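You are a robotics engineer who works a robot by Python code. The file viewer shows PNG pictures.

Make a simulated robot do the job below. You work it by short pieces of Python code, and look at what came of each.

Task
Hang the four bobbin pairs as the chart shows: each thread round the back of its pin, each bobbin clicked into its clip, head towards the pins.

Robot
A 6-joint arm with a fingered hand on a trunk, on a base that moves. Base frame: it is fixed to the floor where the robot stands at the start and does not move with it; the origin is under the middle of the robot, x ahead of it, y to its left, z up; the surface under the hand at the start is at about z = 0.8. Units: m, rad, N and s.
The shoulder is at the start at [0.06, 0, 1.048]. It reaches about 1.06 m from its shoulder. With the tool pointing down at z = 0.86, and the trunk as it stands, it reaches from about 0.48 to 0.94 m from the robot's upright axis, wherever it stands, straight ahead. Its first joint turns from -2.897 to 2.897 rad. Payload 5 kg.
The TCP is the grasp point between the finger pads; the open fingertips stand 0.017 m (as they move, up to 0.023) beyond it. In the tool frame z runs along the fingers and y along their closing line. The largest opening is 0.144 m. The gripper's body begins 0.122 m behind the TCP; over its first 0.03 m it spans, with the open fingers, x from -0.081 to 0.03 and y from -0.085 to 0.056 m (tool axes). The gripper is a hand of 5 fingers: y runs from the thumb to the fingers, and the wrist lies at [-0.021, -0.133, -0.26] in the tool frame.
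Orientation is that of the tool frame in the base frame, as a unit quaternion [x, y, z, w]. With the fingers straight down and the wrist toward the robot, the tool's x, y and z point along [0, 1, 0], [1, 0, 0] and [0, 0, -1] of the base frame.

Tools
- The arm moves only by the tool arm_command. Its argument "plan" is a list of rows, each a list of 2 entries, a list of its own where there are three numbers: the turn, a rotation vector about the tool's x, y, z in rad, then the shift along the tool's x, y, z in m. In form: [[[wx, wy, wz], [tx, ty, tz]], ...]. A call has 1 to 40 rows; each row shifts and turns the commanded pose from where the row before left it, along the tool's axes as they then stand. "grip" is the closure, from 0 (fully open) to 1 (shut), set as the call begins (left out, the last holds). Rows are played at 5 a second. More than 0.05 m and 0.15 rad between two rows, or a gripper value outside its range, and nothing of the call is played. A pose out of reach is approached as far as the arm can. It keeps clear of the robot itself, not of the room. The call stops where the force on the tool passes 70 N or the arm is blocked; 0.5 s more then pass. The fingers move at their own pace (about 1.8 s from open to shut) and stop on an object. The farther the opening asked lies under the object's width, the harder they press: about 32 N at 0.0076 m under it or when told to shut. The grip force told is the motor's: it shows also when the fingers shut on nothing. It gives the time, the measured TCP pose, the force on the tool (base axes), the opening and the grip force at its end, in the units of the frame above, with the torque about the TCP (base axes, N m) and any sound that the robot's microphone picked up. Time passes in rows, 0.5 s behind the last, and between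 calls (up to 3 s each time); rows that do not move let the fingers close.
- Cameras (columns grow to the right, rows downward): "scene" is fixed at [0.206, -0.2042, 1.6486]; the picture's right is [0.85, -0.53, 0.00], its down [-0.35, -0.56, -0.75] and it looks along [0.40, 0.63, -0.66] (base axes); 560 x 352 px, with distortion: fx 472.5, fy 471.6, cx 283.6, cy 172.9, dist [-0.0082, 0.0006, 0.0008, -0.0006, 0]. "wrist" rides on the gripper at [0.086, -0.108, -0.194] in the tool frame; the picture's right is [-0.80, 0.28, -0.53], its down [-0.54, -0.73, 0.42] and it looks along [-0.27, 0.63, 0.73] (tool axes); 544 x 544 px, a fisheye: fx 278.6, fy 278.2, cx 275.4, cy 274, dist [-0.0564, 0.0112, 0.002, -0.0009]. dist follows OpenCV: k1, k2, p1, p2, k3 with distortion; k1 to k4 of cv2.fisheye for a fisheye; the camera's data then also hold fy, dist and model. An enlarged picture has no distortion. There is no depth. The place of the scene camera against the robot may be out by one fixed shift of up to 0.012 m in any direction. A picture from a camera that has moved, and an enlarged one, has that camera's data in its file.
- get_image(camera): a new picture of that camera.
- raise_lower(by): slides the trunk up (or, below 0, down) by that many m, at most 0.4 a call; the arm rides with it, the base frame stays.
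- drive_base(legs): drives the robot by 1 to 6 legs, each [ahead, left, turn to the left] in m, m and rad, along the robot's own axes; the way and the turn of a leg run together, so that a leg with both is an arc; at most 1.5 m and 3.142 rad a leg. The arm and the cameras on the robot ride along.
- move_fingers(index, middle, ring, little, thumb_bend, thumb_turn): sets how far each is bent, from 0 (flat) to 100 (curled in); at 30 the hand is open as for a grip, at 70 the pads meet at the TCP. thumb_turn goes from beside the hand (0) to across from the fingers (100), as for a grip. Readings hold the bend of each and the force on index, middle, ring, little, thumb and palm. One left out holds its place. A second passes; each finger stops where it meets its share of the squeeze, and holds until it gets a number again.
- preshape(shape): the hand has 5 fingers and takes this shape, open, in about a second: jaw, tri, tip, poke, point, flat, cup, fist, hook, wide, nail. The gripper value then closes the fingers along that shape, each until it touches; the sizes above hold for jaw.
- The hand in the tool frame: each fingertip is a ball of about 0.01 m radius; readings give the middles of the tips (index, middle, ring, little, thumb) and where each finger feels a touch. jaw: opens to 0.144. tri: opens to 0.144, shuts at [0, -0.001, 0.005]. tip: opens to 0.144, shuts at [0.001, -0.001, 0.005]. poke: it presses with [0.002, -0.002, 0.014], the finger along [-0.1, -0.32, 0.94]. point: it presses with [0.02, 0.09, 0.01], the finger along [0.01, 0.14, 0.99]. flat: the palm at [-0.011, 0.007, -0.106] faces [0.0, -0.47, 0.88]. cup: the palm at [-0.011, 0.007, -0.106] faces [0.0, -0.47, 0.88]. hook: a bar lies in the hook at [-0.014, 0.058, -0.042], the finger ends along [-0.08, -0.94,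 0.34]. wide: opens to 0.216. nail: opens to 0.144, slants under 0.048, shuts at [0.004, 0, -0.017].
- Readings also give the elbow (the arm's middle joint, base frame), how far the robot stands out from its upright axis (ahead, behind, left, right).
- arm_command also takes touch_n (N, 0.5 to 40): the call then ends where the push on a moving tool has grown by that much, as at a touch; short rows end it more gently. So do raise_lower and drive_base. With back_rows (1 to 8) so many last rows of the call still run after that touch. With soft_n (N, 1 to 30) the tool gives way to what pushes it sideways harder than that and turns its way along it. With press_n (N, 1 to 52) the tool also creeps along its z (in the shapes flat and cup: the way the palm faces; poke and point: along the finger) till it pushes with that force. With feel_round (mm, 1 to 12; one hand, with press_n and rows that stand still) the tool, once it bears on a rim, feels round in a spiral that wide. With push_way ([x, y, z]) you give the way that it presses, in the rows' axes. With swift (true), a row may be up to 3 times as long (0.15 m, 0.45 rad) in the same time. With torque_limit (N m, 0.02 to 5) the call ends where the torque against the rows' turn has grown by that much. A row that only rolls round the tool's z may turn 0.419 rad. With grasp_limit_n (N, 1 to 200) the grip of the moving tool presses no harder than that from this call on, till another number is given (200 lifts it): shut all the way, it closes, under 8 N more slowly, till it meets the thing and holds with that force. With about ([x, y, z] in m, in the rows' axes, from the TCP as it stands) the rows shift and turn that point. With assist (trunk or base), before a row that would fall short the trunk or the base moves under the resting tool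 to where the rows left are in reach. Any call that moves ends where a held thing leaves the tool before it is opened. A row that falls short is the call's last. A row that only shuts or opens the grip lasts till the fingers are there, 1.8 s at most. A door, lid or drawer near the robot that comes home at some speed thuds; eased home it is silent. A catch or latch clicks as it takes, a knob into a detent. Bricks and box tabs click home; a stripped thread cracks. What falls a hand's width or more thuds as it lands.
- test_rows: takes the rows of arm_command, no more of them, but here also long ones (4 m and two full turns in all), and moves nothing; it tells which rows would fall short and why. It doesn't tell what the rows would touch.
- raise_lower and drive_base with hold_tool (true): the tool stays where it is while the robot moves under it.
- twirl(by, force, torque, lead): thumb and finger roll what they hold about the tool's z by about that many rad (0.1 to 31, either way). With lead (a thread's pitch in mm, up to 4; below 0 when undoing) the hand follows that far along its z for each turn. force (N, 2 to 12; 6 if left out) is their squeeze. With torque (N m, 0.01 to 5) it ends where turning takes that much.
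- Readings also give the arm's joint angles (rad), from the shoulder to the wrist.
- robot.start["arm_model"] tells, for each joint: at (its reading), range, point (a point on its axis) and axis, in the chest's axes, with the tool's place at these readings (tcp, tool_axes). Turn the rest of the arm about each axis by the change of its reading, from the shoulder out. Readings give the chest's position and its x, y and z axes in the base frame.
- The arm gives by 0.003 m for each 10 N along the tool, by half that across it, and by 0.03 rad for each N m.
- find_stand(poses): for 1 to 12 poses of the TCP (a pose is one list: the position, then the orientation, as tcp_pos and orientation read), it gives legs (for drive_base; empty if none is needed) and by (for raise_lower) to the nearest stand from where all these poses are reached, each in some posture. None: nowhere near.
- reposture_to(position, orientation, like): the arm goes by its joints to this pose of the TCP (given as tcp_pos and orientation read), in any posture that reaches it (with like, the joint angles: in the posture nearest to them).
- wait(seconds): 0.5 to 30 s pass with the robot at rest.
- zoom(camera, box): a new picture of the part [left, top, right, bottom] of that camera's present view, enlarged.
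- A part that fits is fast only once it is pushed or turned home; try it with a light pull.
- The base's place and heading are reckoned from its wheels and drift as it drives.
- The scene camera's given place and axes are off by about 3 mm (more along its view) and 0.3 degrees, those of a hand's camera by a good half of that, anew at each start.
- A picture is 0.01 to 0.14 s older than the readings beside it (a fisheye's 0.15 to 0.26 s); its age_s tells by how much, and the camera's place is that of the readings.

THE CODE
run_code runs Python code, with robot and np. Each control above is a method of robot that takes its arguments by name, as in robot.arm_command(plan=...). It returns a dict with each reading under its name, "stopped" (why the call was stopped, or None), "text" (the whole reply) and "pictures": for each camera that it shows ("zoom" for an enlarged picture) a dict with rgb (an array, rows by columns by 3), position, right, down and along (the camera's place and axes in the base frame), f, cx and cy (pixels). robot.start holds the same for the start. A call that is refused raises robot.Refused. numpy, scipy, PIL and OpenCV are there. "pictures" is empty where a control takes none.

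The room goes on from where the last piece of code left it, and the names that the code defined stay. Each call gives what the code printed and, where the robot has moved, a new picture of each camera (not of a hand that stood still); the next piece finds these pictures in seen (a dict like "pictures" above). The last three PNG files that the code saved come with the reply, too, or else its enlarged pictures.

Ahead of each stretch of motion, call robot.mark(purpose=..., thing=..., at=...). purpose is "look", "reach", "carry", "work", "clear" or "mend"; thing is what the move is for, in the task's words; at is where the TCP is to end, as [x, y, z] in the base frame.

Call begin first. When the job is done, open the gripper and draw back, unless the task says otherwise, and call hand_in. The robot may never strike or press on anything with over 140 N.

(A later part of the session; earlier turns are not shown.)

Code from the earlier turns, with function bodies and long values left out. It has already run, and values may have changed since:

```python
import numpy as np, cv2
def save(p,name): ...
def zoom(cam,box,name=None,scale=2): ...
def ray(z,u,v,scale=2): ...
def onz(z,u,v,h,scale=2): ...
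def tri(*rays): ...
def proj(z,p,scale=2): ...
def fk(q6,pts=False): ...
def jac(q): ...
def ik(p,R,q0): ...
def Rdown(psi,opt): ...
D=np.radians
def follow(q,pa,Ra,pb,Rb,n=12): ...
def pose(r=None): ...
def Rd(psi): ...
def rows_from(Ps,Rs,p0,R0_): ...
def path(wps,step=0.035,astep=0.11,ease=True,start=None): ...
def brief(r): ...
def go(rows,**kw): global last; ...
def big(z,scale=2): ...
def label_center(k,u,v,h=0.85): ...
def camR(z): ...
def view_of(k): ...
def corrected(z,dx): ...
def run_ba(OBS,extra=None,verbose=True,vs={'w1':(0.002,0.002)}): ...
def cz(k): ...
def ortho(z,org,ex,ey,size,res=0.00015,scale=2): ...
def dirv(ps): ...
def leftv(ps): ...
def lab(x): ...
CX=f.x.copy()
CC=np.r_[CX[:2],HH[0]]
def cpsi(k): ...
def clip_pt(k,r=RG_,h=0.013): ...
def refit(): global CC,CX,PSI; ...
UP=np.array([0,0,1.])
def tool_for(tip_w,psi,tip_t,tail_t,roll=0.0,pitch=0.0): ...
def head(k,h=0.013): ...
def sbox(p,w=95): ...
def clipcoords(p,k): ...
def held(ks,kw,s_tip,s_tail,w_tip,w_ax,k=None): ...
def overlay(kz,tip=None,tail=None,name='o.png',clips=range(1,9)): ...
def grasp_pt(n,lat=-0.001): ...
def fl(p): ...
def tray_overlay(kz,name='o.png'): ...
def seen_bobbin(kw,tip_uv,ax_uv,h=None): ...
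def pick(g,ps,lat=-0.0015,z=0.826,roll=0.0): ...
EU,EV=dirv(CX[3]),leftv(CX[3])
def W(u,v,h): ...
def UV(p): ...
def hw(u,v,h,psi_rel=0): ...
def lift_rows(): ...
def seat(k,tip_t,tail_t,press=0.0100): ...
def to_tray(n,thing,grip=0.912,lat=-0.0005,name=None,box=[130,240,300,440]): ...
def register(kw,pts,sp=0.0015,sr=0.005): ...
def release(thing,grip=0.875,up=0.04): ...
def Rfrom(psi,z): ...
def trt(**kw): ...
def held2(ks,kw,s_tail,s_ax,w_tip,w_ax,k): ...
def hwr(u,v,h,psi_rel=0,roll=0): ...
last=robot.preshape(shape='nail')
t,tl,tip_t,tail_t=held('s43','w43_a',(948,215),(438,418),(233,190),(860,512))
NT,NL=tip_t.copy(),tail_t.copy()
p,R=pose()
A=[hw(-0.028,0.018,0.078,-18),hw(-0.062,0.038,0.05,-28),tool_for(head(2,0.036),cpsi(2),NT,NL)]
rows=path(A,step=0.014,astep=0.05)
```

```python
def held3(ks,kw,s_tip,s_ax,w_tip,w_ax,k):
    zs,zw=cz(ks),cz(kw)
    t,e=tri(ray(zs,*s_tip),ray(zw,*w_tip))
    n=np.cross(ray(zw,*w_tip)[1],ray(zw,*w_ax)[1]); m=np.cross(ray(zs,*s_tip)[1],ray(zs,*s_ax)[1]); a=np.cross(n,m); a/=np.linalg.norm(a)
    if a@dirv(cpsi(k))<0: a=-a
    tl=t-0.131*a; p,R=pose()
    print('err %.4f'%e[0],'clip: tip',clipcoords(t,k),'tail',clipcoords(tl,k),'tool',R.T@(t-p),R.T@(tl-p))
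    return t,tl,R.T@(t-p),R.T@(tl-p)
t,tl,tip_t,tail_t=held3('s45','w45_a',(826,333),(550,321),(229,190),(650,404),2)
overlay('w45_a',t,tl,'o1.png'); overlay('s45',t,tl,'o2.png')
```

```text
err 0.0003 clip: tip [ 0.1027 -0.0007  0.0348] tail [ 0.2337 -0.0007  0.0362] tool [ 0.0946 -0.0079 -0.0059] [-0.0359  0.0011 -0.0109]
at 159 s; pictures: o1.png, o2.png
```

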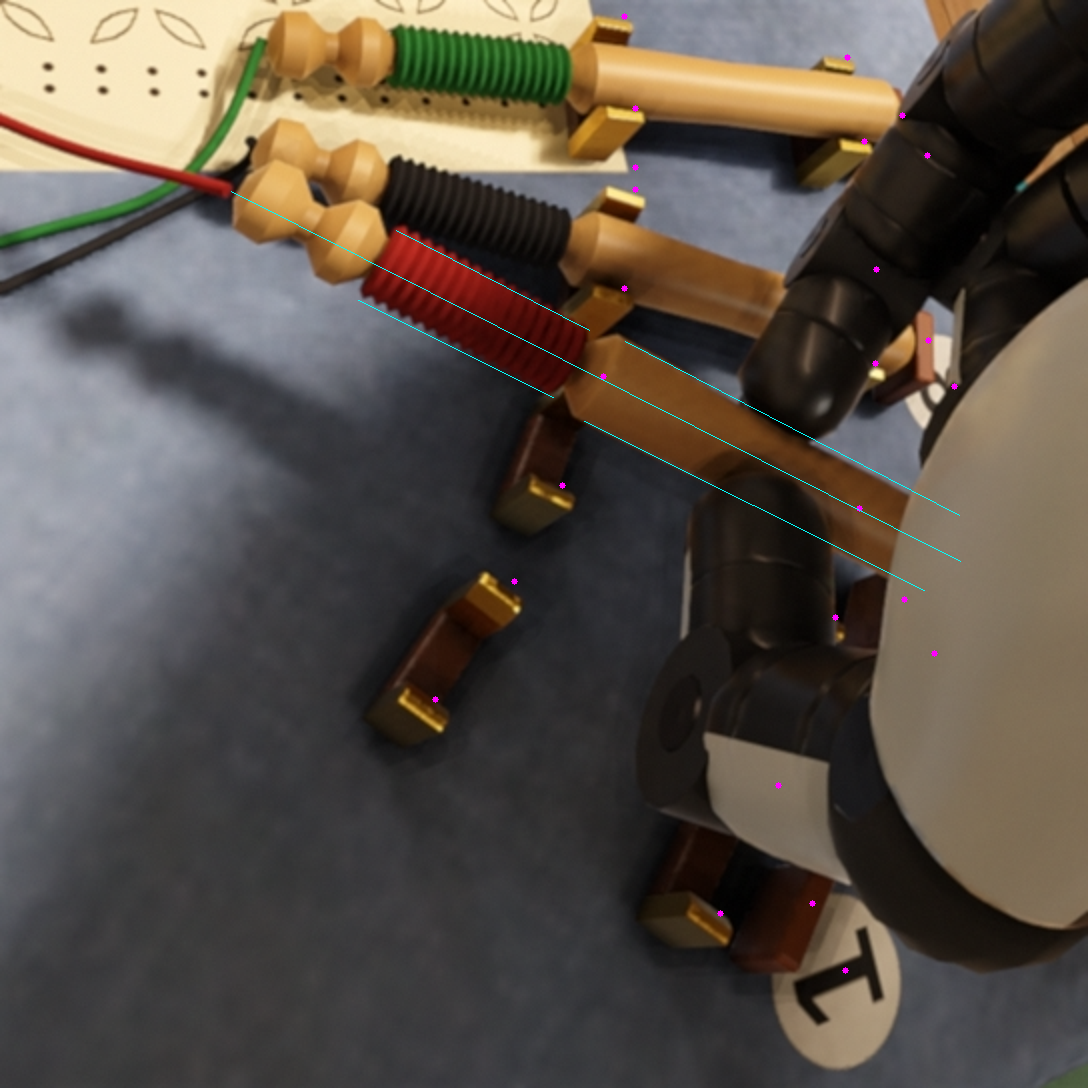

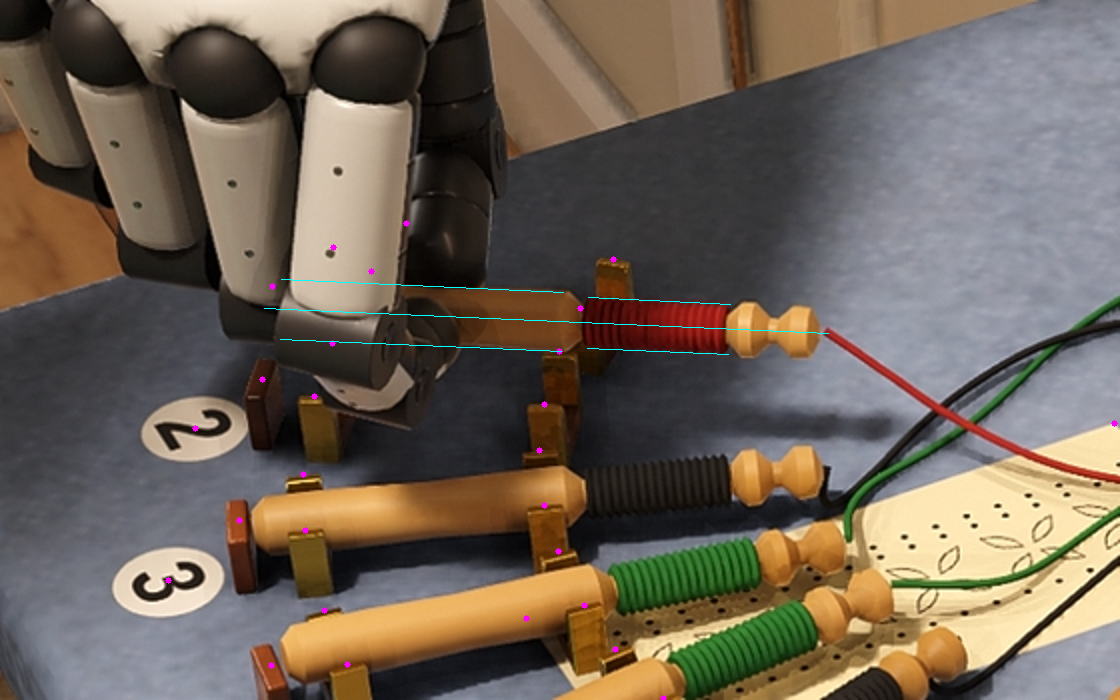

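```python
print(pose())
print(last['text'])
```

```text
(array([0.5816, 0.7937, 0.8728]), array([[ 0.7683, -0.6396,  0.025 ],
       [-0.6395, -0.7687, -0.0133],
       [ 0.0277, -0.0058, -0.9996]]))
time_s: 159.1
tcp_pos: [0.5816, 0.7937, 0.8728]
orientation: [0.94, -0.34, 0.014, 0.002]
force: [-1.0, 1.1, -0.3]
ft_torque: [0.01, 0.03, 0.01]
grip_width: 0.0076
grasp_force: 4.8
shape: nail
bend: [74.0, 100.0, 100.0, 100.0, 53.0, 100.0]
finger forces: [4.2, 0.0, 0.0, 0.0, 4.0, 0.0]
fingertips: [[0.0049, 0.0127, -0.0161], [-0.0123, -0.0041, -0.0817], [-0.0355, -0.0073, -0.0908], [-0.0524, -0.0084, -0.098], [0.003, -0.017, -0.0172]]
touch: [[0.0041, 0.005, -0.015], -, -, -, [0.0029, -0.0083, -0.0154]]
joint angles: [-0.314, 0.63, 0.0, 1.475, -0.967, 1.932, 2.058]
elbow: [0.2909, 0.7952, 1.3064]
joints allow a turn about the tool's z of: [1.396, -2.094]
trunk travel left (down, up): [-0.457, 0.133]
robot x, y, heading: [0.0026, 0.7163, 0.007]
stands out: [0.742, 0.319, 0.319, 0.319]
chest position: [0.0029, 0.7181, 1.0472]
chest axes: [[1.0, 0.0079, -0.0012], [-0.0079, 1.0, -0.0009], [0.0012, 0.0009, 1.0]]
at 159 s; pictures: none, as the robot has not moved
```

```python
def jaw(k,r,s): return CC-r*dirv(cpsi(k))+s*0.0104*leftv(cpsi(k))+0.0185*UP
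z=cz('w45_a')
for nm,pt in [('2FL',jaw(2,.169,1)),('2FR',jaw(2,.169,-1)),('1FR',jaw(1,.169,-1)),('1FL',jaw(1,.169,1)),('1RL',jaw(1,.223,1)),('lab1',CC-CX[2]*dirv(cpsi(1)))]:
    print(nm,proj(z,pt))
t,tl,tip_t,tail_t=held3('s45','w45_a',(826,333),(550,321),(229,190),(650,404),2)
overlay('w45_a',t,tl,'o.png')
overlay('s45',t,tl,'o2.png')
```

```text
2FL [562.4581 484.8946]
2FR [602.6728 376.2712]
1FR [513.5874 580.8945]
1FL [435.3761 699.3542]
1RL [720.2543 912.8257]
lab1 [845.1451 969.5593]
err 0.0003 clip: tip [ 0.1027 -0.0007  0.0348] tail [ 0.2337 -0.0007  0.0362] tool [ 0.0946 -0.0079 -0.0059] [-0.0359  0.0011 -0.0109]
at 159 s; pictures: o.png, o2.png
```

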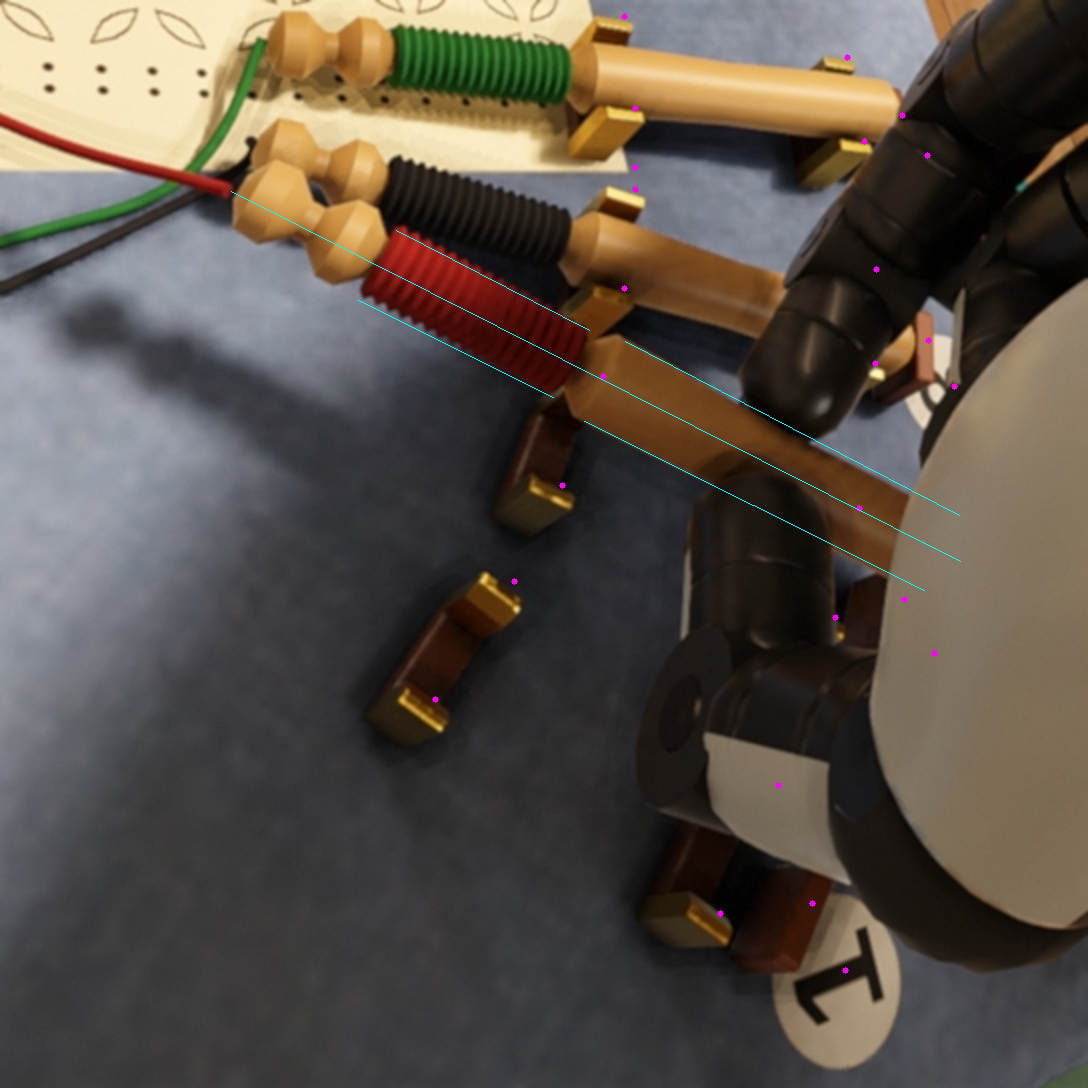

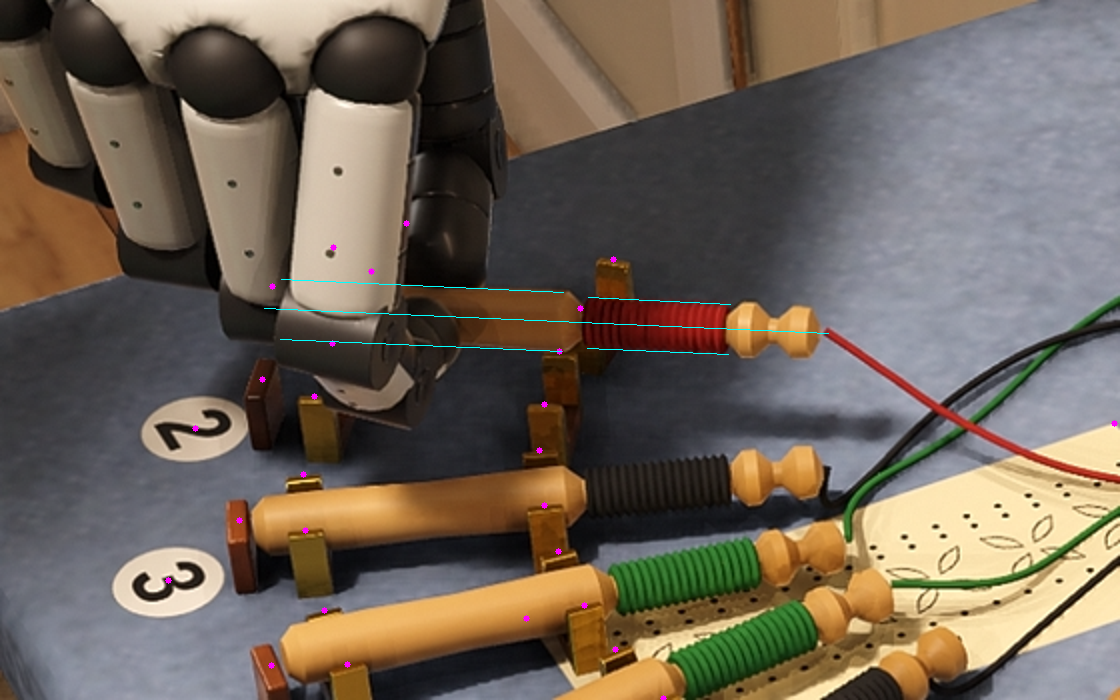

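```python
m=register('w45_a',[(jaw(2,.169,1),(551,495)),(jaw(1,.169,-1),(502,592)),(jaw(1,.169,1),(423,710)),(jaw(1,.223,1),(708,923)),(CC-CX[2]*dirv(cpsi(1)),(836,980)),(jaw(3,.169,-1),(622,199)),(jaw(4,.169,1),(623,116))])
t,tl,tip_t,tail_t=held3('s45','w45_a',(826,333),(550,321),(229,190),(650,404),2)
overlay('w45_a',t,tl,'o.png')
p,R=pose()
print(m(t)-t, m(head(2))-head(2))
```

```text
view corr [ 0.0012 -0.0008 -0.      0.003   0.0039  0.0026] res [-0.2 -0.  -0.2 -0.2 -0.1  0.3  0.4  0.2 -0.4 -0.3  0.7 -0.6  0.1  0.4]
err 0.0003 clip: tip [ 0.103  -0.0025  0.0361] tail [ 0.234  -0.0023  0.0374] tool [ 0.0945 -0.0061 -0.0072] [-0.0361  0.0028 -0.0121]
[ 0.0018  0.001  -0.0015] [ 0.0019  0.0011 -0.0015]
at 159 s; pictures: o.png
```

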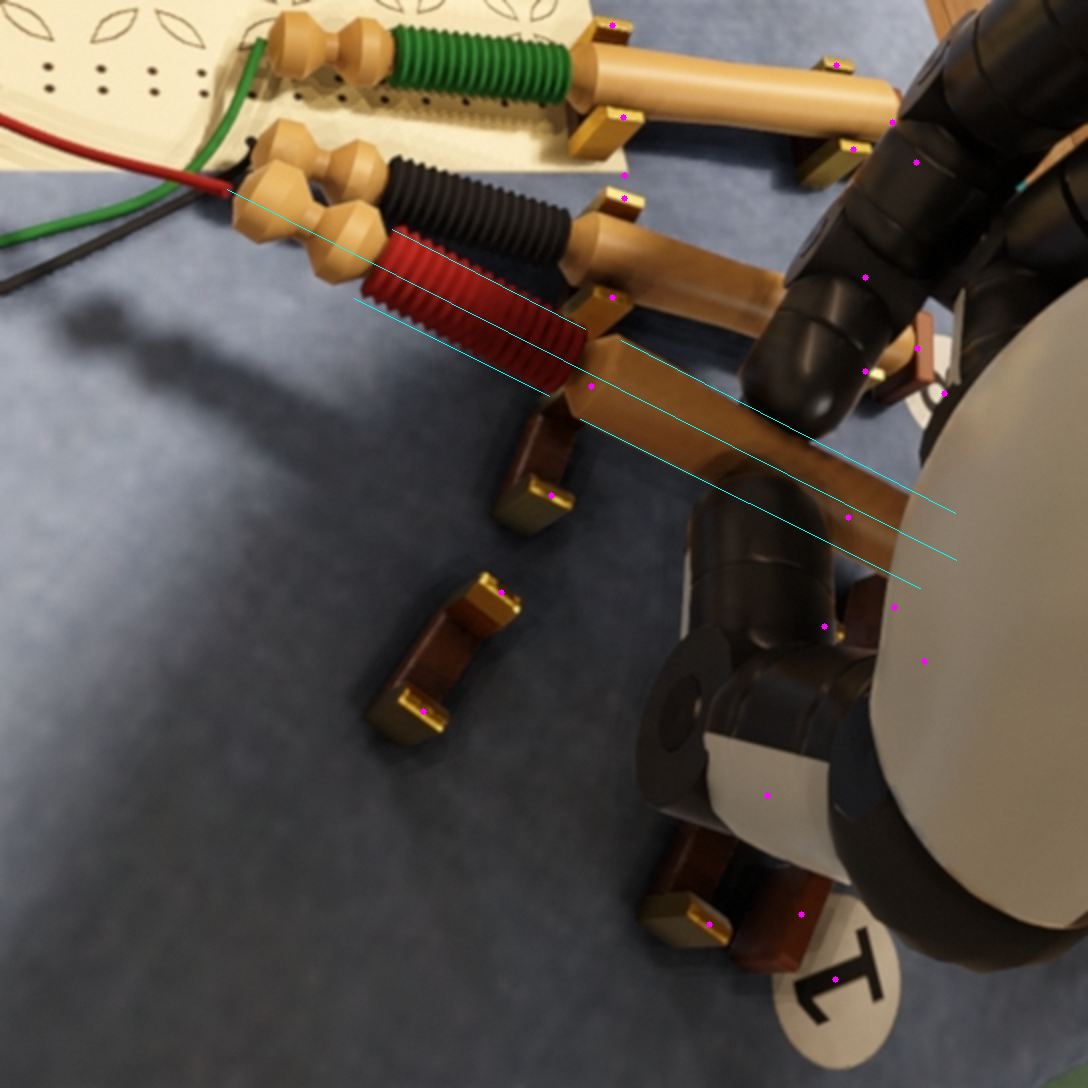

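```python
RL=D(-12)
pA,RA=tool_for(head(2,0.027),cpsi(2),tip_t,tail_t,roll=RL)
pB,RB=tool_for(head(2,0.010),cpsi(2),tip_t,tail_t,roll=RL)
robot.mark(purpose='carry',thing='second red bobbin into clip 2',at=fl(pB))
go(path([(pA,RA)],step=0.005,astep=0.05,ease=False),touch_n=6)
zoom('wrist',[150,240,310,400],'w46_a'); zoom('scene',sbox(CC-0.165*dirv(cpsi(2))+0.025*UP),'s46')
p,R=pose(); print(pA,p)
overlay('w46_a',p+R@tip_t,p+R@tail_t,'o.png'); overlay('s46',p+R@tip_t,p+R@tail_t,'o2.png')
```

```text
t 161.3 stop None tcp [0.5814 0.7939 0.8628] psi -39.20 z [-0.0911 -0.1891 -0.9777] F [-0.5, -0.5, 1.4] T [0.05, -0.04, -0.02] w 0.0077 gf 4.9
   ff [4.4, 0.1, 0.0, 0.0, 4.1, 0.0] tips [0.0049, 0.0127, -0.0161] [0.0029, -0.018, -0.0167] q [-0.363, 0.801, 0.0, 1.304, -1.22, 2.236, 1.923]
   >> touch: [[0.0053, 0.0053, -0.0144], -, -, -, [0.004, -0.0075, -0.0157]]
   >> joints allow a turn about the tool's z of: [1.222, -2.269]
[0.5816 0.7938 0.8629] [0.5814 0.7939 0.8628]
at 161 s; pictures: scene, wrist, s46.png, o.png, o2.png
```

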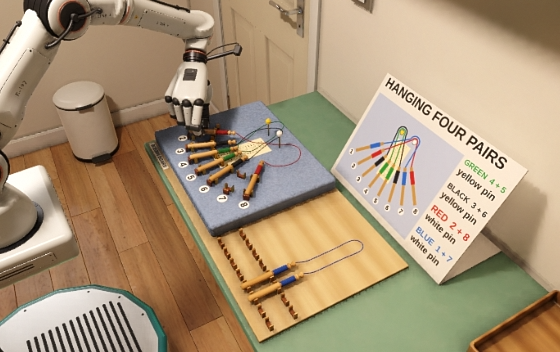

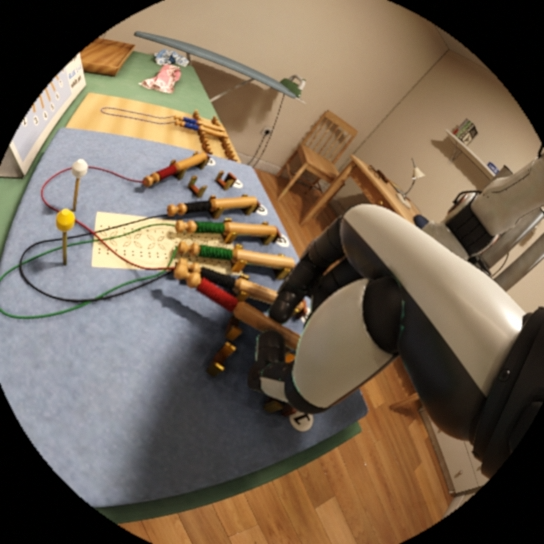

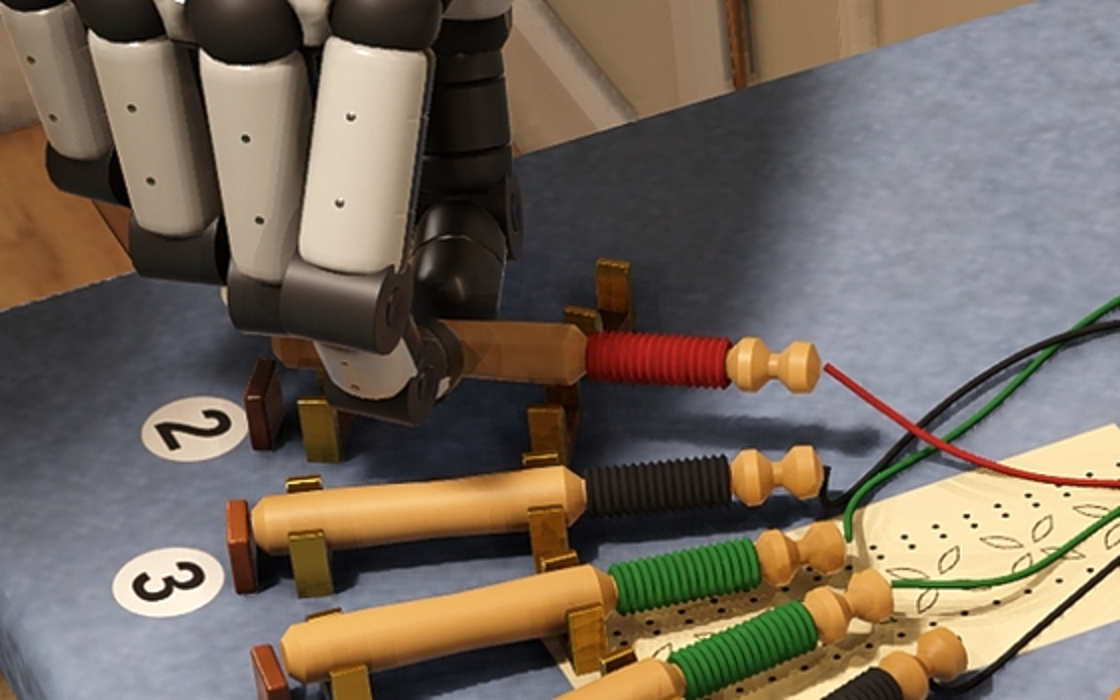

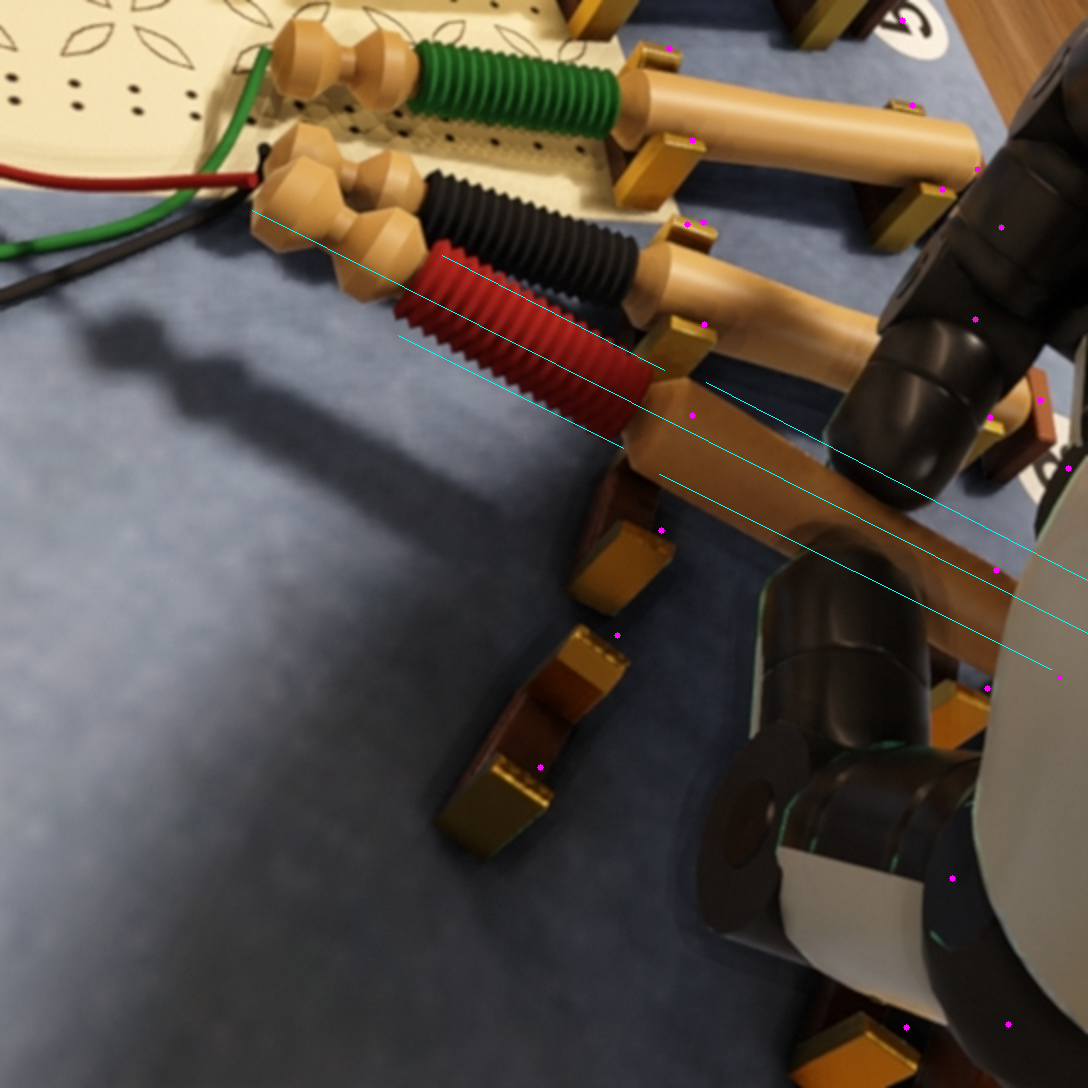

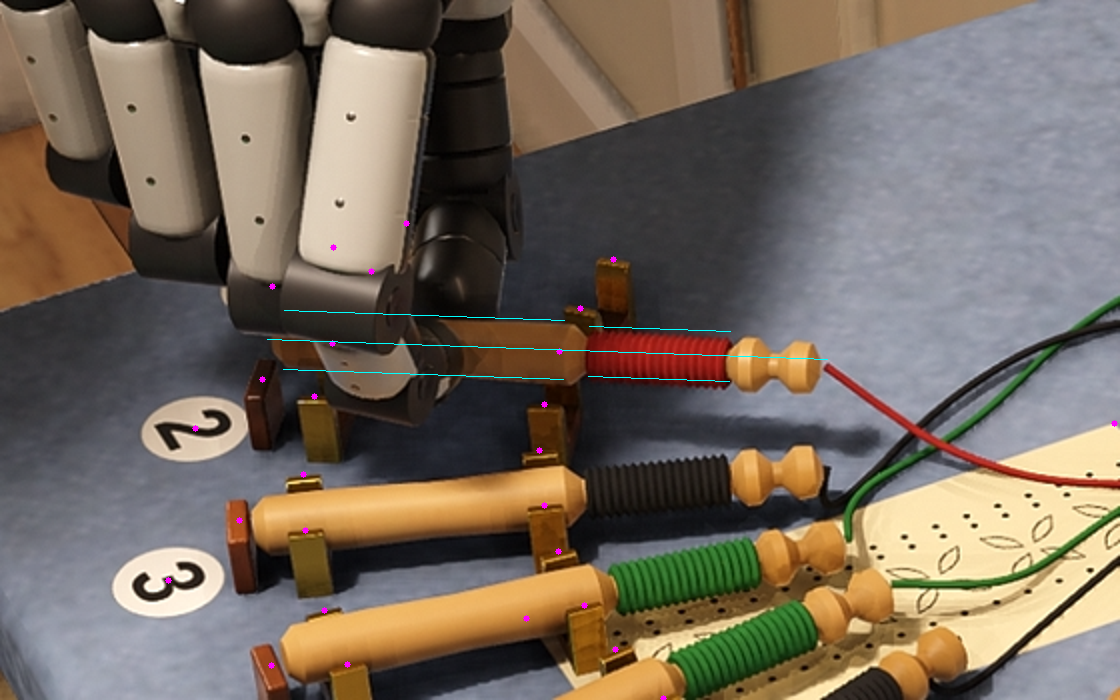

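```python
m=register('w46_a',[(jaw(2,.169,1),(648,536)),(jaw(1,.169,-1),(606,645)),(jaw(1,.169,1),(525,777)),(jaw(3,.169,-1),(693,226)),(jaw(4,.169,1),(683,142)),(jaw(3,.169,1),(694,325)),(jaw(4,.223,1),(931,190))])
t,tl,tip_t,tail_t=held3('s46','w46_a',(825,367),(540,353),(257,180),(730,452),2)
overlay('w46_a',t,tl,'o.png');overlay('s46',t,tl,'o2.png')
```

```text
view corr [ 0.0007 -0.0008  0.0013 -0.0015  0.0034  0.0007] res [ 0.3  0.1 -0.4 -1.   0.5 -0.3 -0.3 -0.5 -0.6  0.2 -0.5  0.9  1.   0.5]
err 0.0001 clip: tip [ 0.1032 -0.0053  0.0284] tail [0.234  0.0013 0.0257] tool [ 0.095  -0.0007 -0.0078] [-0.0359  0.0012 -0.0113]
at 161 s; pictures: o.png, o2.png
```

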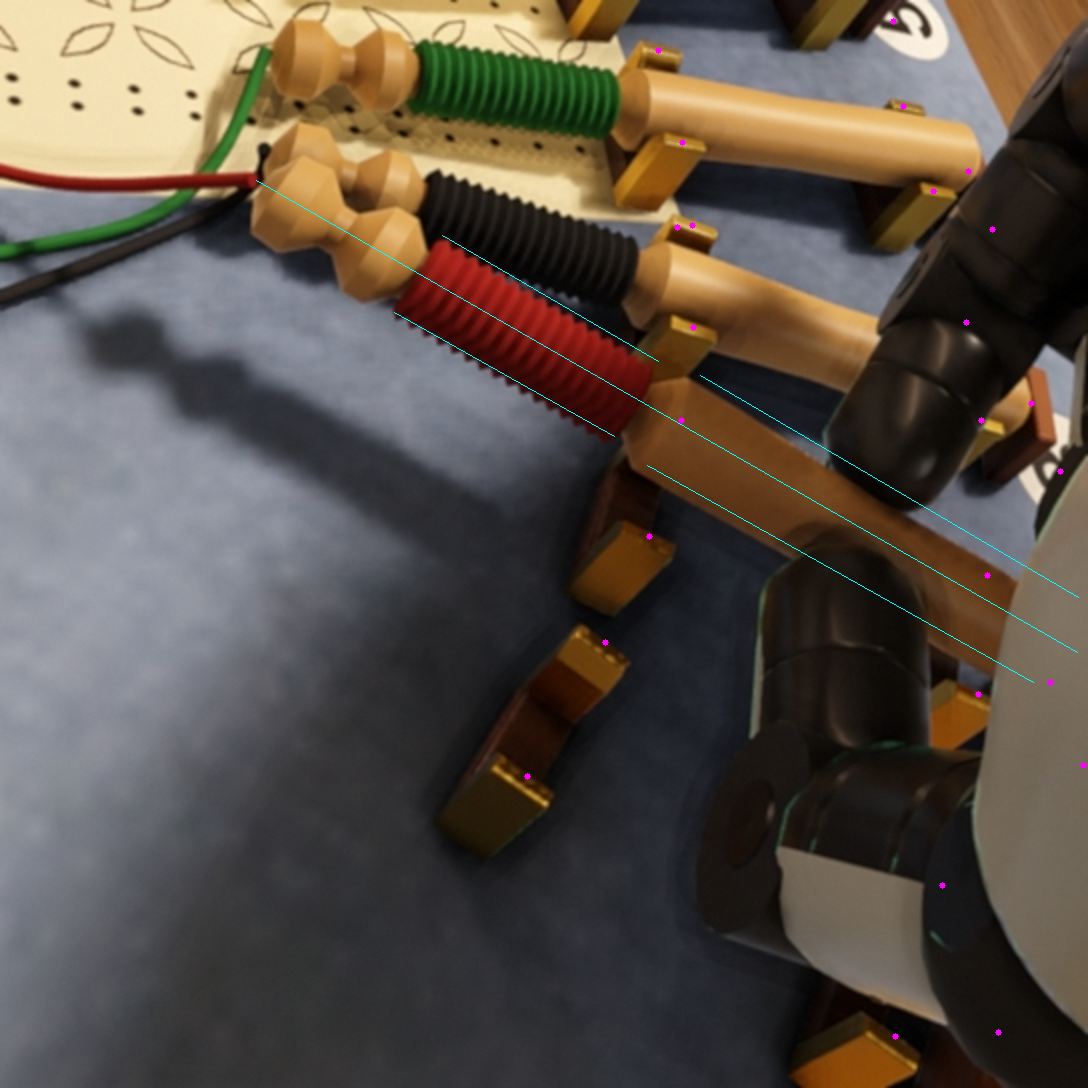

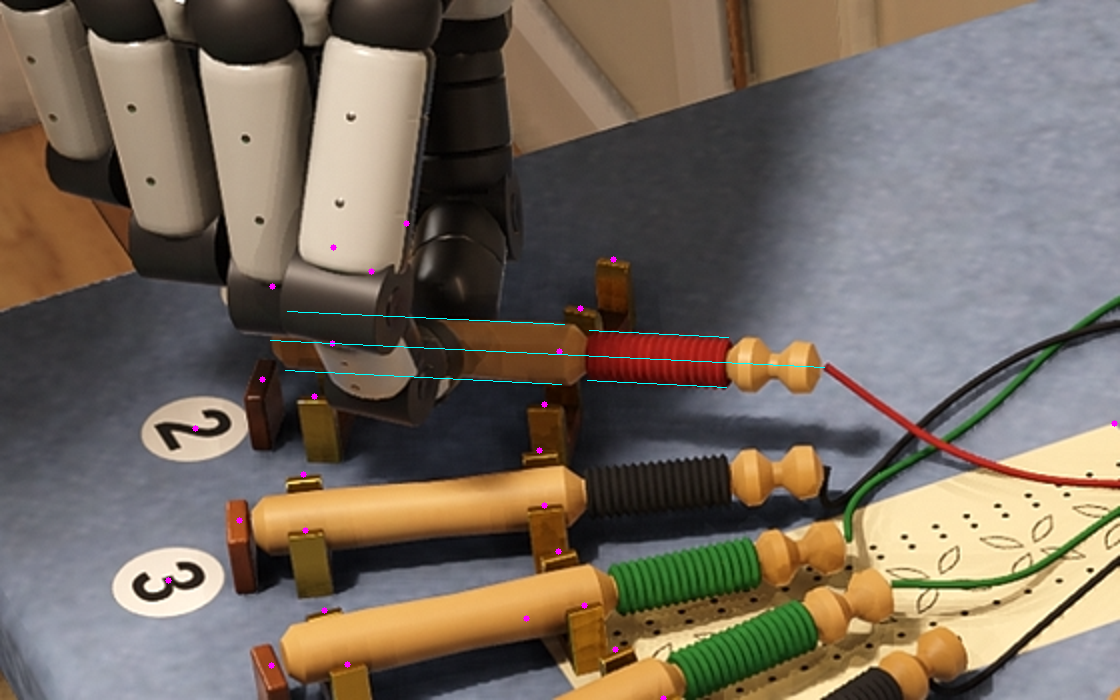

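```python
pA,RA=tool_for(head(2,0.0255),cpsi(2),tip_t,tail_t,roll=RL)
pB,RB=tool_for(head(2,0.0095),cpsi(2),tip_t,tail_t,roll=RL)
robot.mark(purpose='work',thing='second red bobbin, click into clip 2',at=fl(pB))
rows=path([(pA,RA)],step=0.003,astep=0.03,ease=False)+path([(pB,RB)],step=0.003,ease=False,start=(pA,RA))
go(rows,touch_n=13,grasp_limit_n=10)
zoom('wrist',[150,240,310,400],'w47_a'); zoom('scene',sbox(CC-0.165*dirv(cpsi(2))+0.025*UP),'s47')
p,R=pose(); print(pB,p, last['text'])
overlay('w47_a',head(2),head(2)-0.131*dirv(cpsi(2)),'o.png'); overlay('s47',head(2),head(2)-0.131*dirv(cpsi(2)),'o2.png')
```

```text
t 163.3 stop None tcp [0.5815 0.7943 0.849 ] psi -36.37 z [-0.0958 -0.1883 -0.9774] F [-4.2, -2.3, 8.3] T [0.07, -0.09, -0.05] w 0.0072 gf 10.1
   ff [13.9, 0.0, 0.0, 0.0, 7.6, 0.0] tips [0.0043, 0.0145, -0.0155] [0.0031, -0.0145, -0.0179] q [-0.372, 0.815, 0.0, 1.321, -1.206, 2.18, 1.927]
   >> touch: [[0.004, 0.007, -0.0152], -, -, -, [0.0026, -0.0053, -0.0145]]
   >> joints allow a turn about the tool's z of: [1.396, -2.269]
   >> heard: snap
[0.5816 0.7944 0.8458] [0.5815 0.7943 0.849 ] time_s: 163.3
tcp_pos: [0.5815, 0.7943, 0.849]
orientation: [0.944, -0.312, -0.016, 0.105]
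force: [-4.2, -2.3, 8.3]
ft_torque: [0.07, -0.09, -0.05]
grip_width: 0.0072
grasp_force: 10.1
shape: nail
bend: [74.0, 100.0, 100.0, 100.0, 54.0, 100.0]
finger forces: [13.9, 0.0, 0.0, 0.0, 7.6, 0.0]
fingertips: [[0.0043, 0.0145, -0.0155], [-0.0122, -0.0033, -0.0834], [-0.0365, -0.0056, -0.0933], [-0.0524, -0.0077, -0.0993], [0.0031, -0.0145, -0.0179]]
touch: [[0.004, 0.007, -0.0152], -, -, -, [0.0026, -0.0053, -0.0145]]
joint angles: [-0.372, 0.815, 0.0, 1.321, -1.206, 2.18, 1.927]
elbow: [0.3255, 0.8223, 1.2594]
joints allow a turn about the tool's z of: [1.396, -2.269]
trunk travel left (down, up): [-0.457, 0.133]
robot x, y, heading: [0.0026, 0.7163, 0.005]
stands out: [0.764, 0.319, 0.319, 0.319]
chest position: [0.0021, 0.7188, 1.0473]
chest axes: [[1.0, 0.0078, -0.0008], [-0.0078, 1.0, -0.0008], [0.0008, 0.0008, 1.0]]
heard: snap
at 163 s; pictures: scene, wrist, s47.png, o.png, o2.png
```

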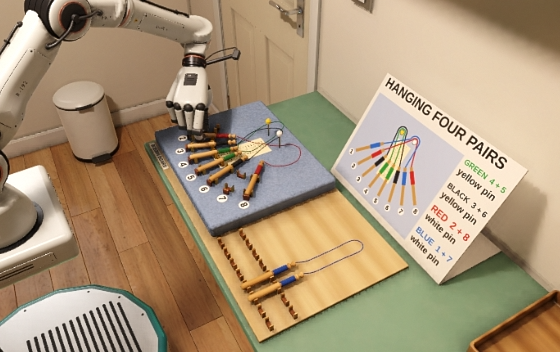

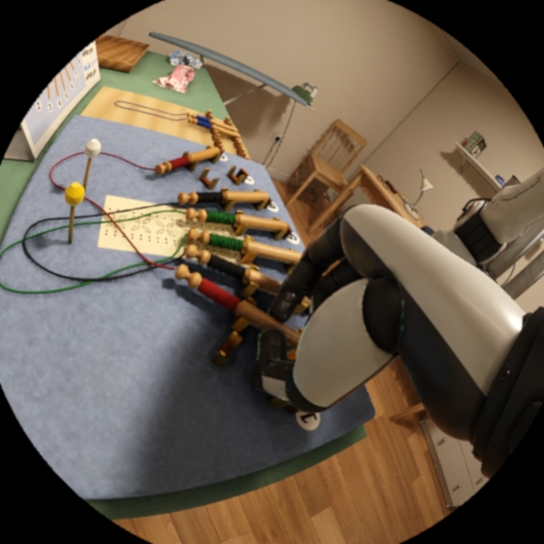

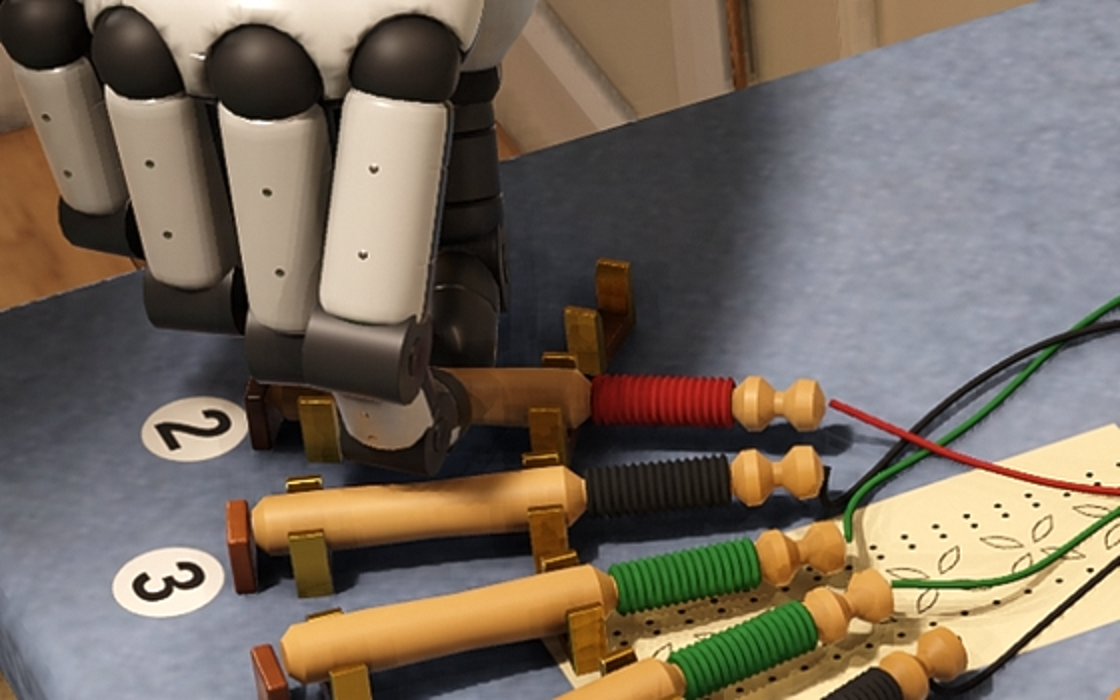

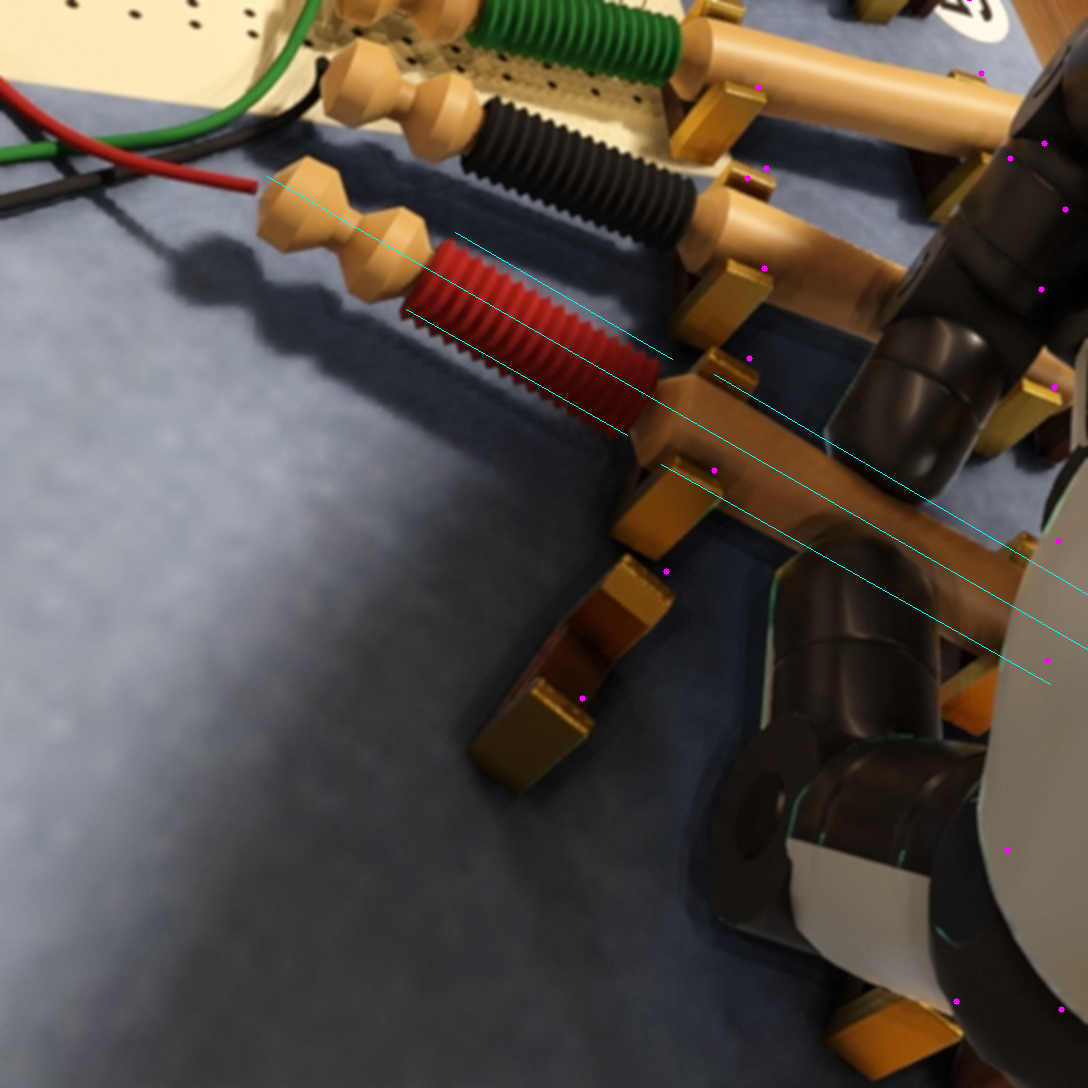

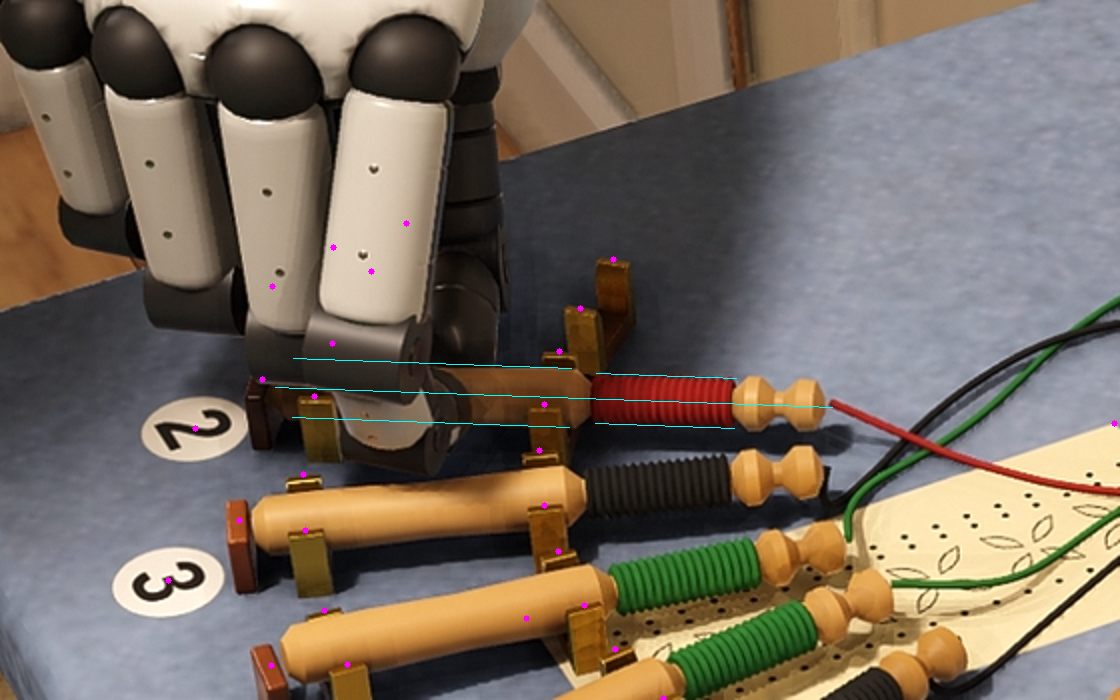

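```python
p,R=pose(); F=np.array(last['force']); side=np.r_[np.clip(F[:2]*0.0003,-0.0012,0.0012),0]
pe=p+0.085*UP+np.array([0.0,-0.015,0])
robot.mark(purpose='clear',thing='second red bobbin',at=fl(pe))
Ps=[p+side+h*UP for h in (0.001,0.001,0.001,0.006,0.018)]
rows=rows_from(Ps,[R]*len(Ps),p,R)+path([(pe,Rd(cpsi(2)+D(3)))],step=0.025,astep=0.08,start=(Ps[-1],R),ease=False)
go(rows,grip=0.878)
zoom('scene',sbox(CC-0.165*dirv(cpsi(2))+0.025*UP),'s48')
overlay('s48',head(2),head(2)-0.131*dirv(cpsi(2)),'o2.png')
zoom('scene',[200,90,330,210],'s48b')
```

```text
t 165.4 stop None tcp [0.5825 0.7793 0.9301] psi -32.63 z [-0.0044 -0.0008 -1.    ] F [0.4, 0.2, 0.8] T [0.01, 0.02, 0.0] w 0.0184 gf 0.1
   ff [0.0, 0.0, 0.0, 0.0, 0.0, 0.1] tips [0.0039, 0.0204, -0.0164] [0.0026, -0.0205, -0.0172] q [-0.302, 0.541, 0.0, 1.468, -1.073, 2.032, 1.843]
   >> joints allow a turn about the tool's z of: [1.571, -1.92]
   >> heard: pop
at 165 s; pictures: scene, wrist, s48.png, o2.png, s48b.png
```

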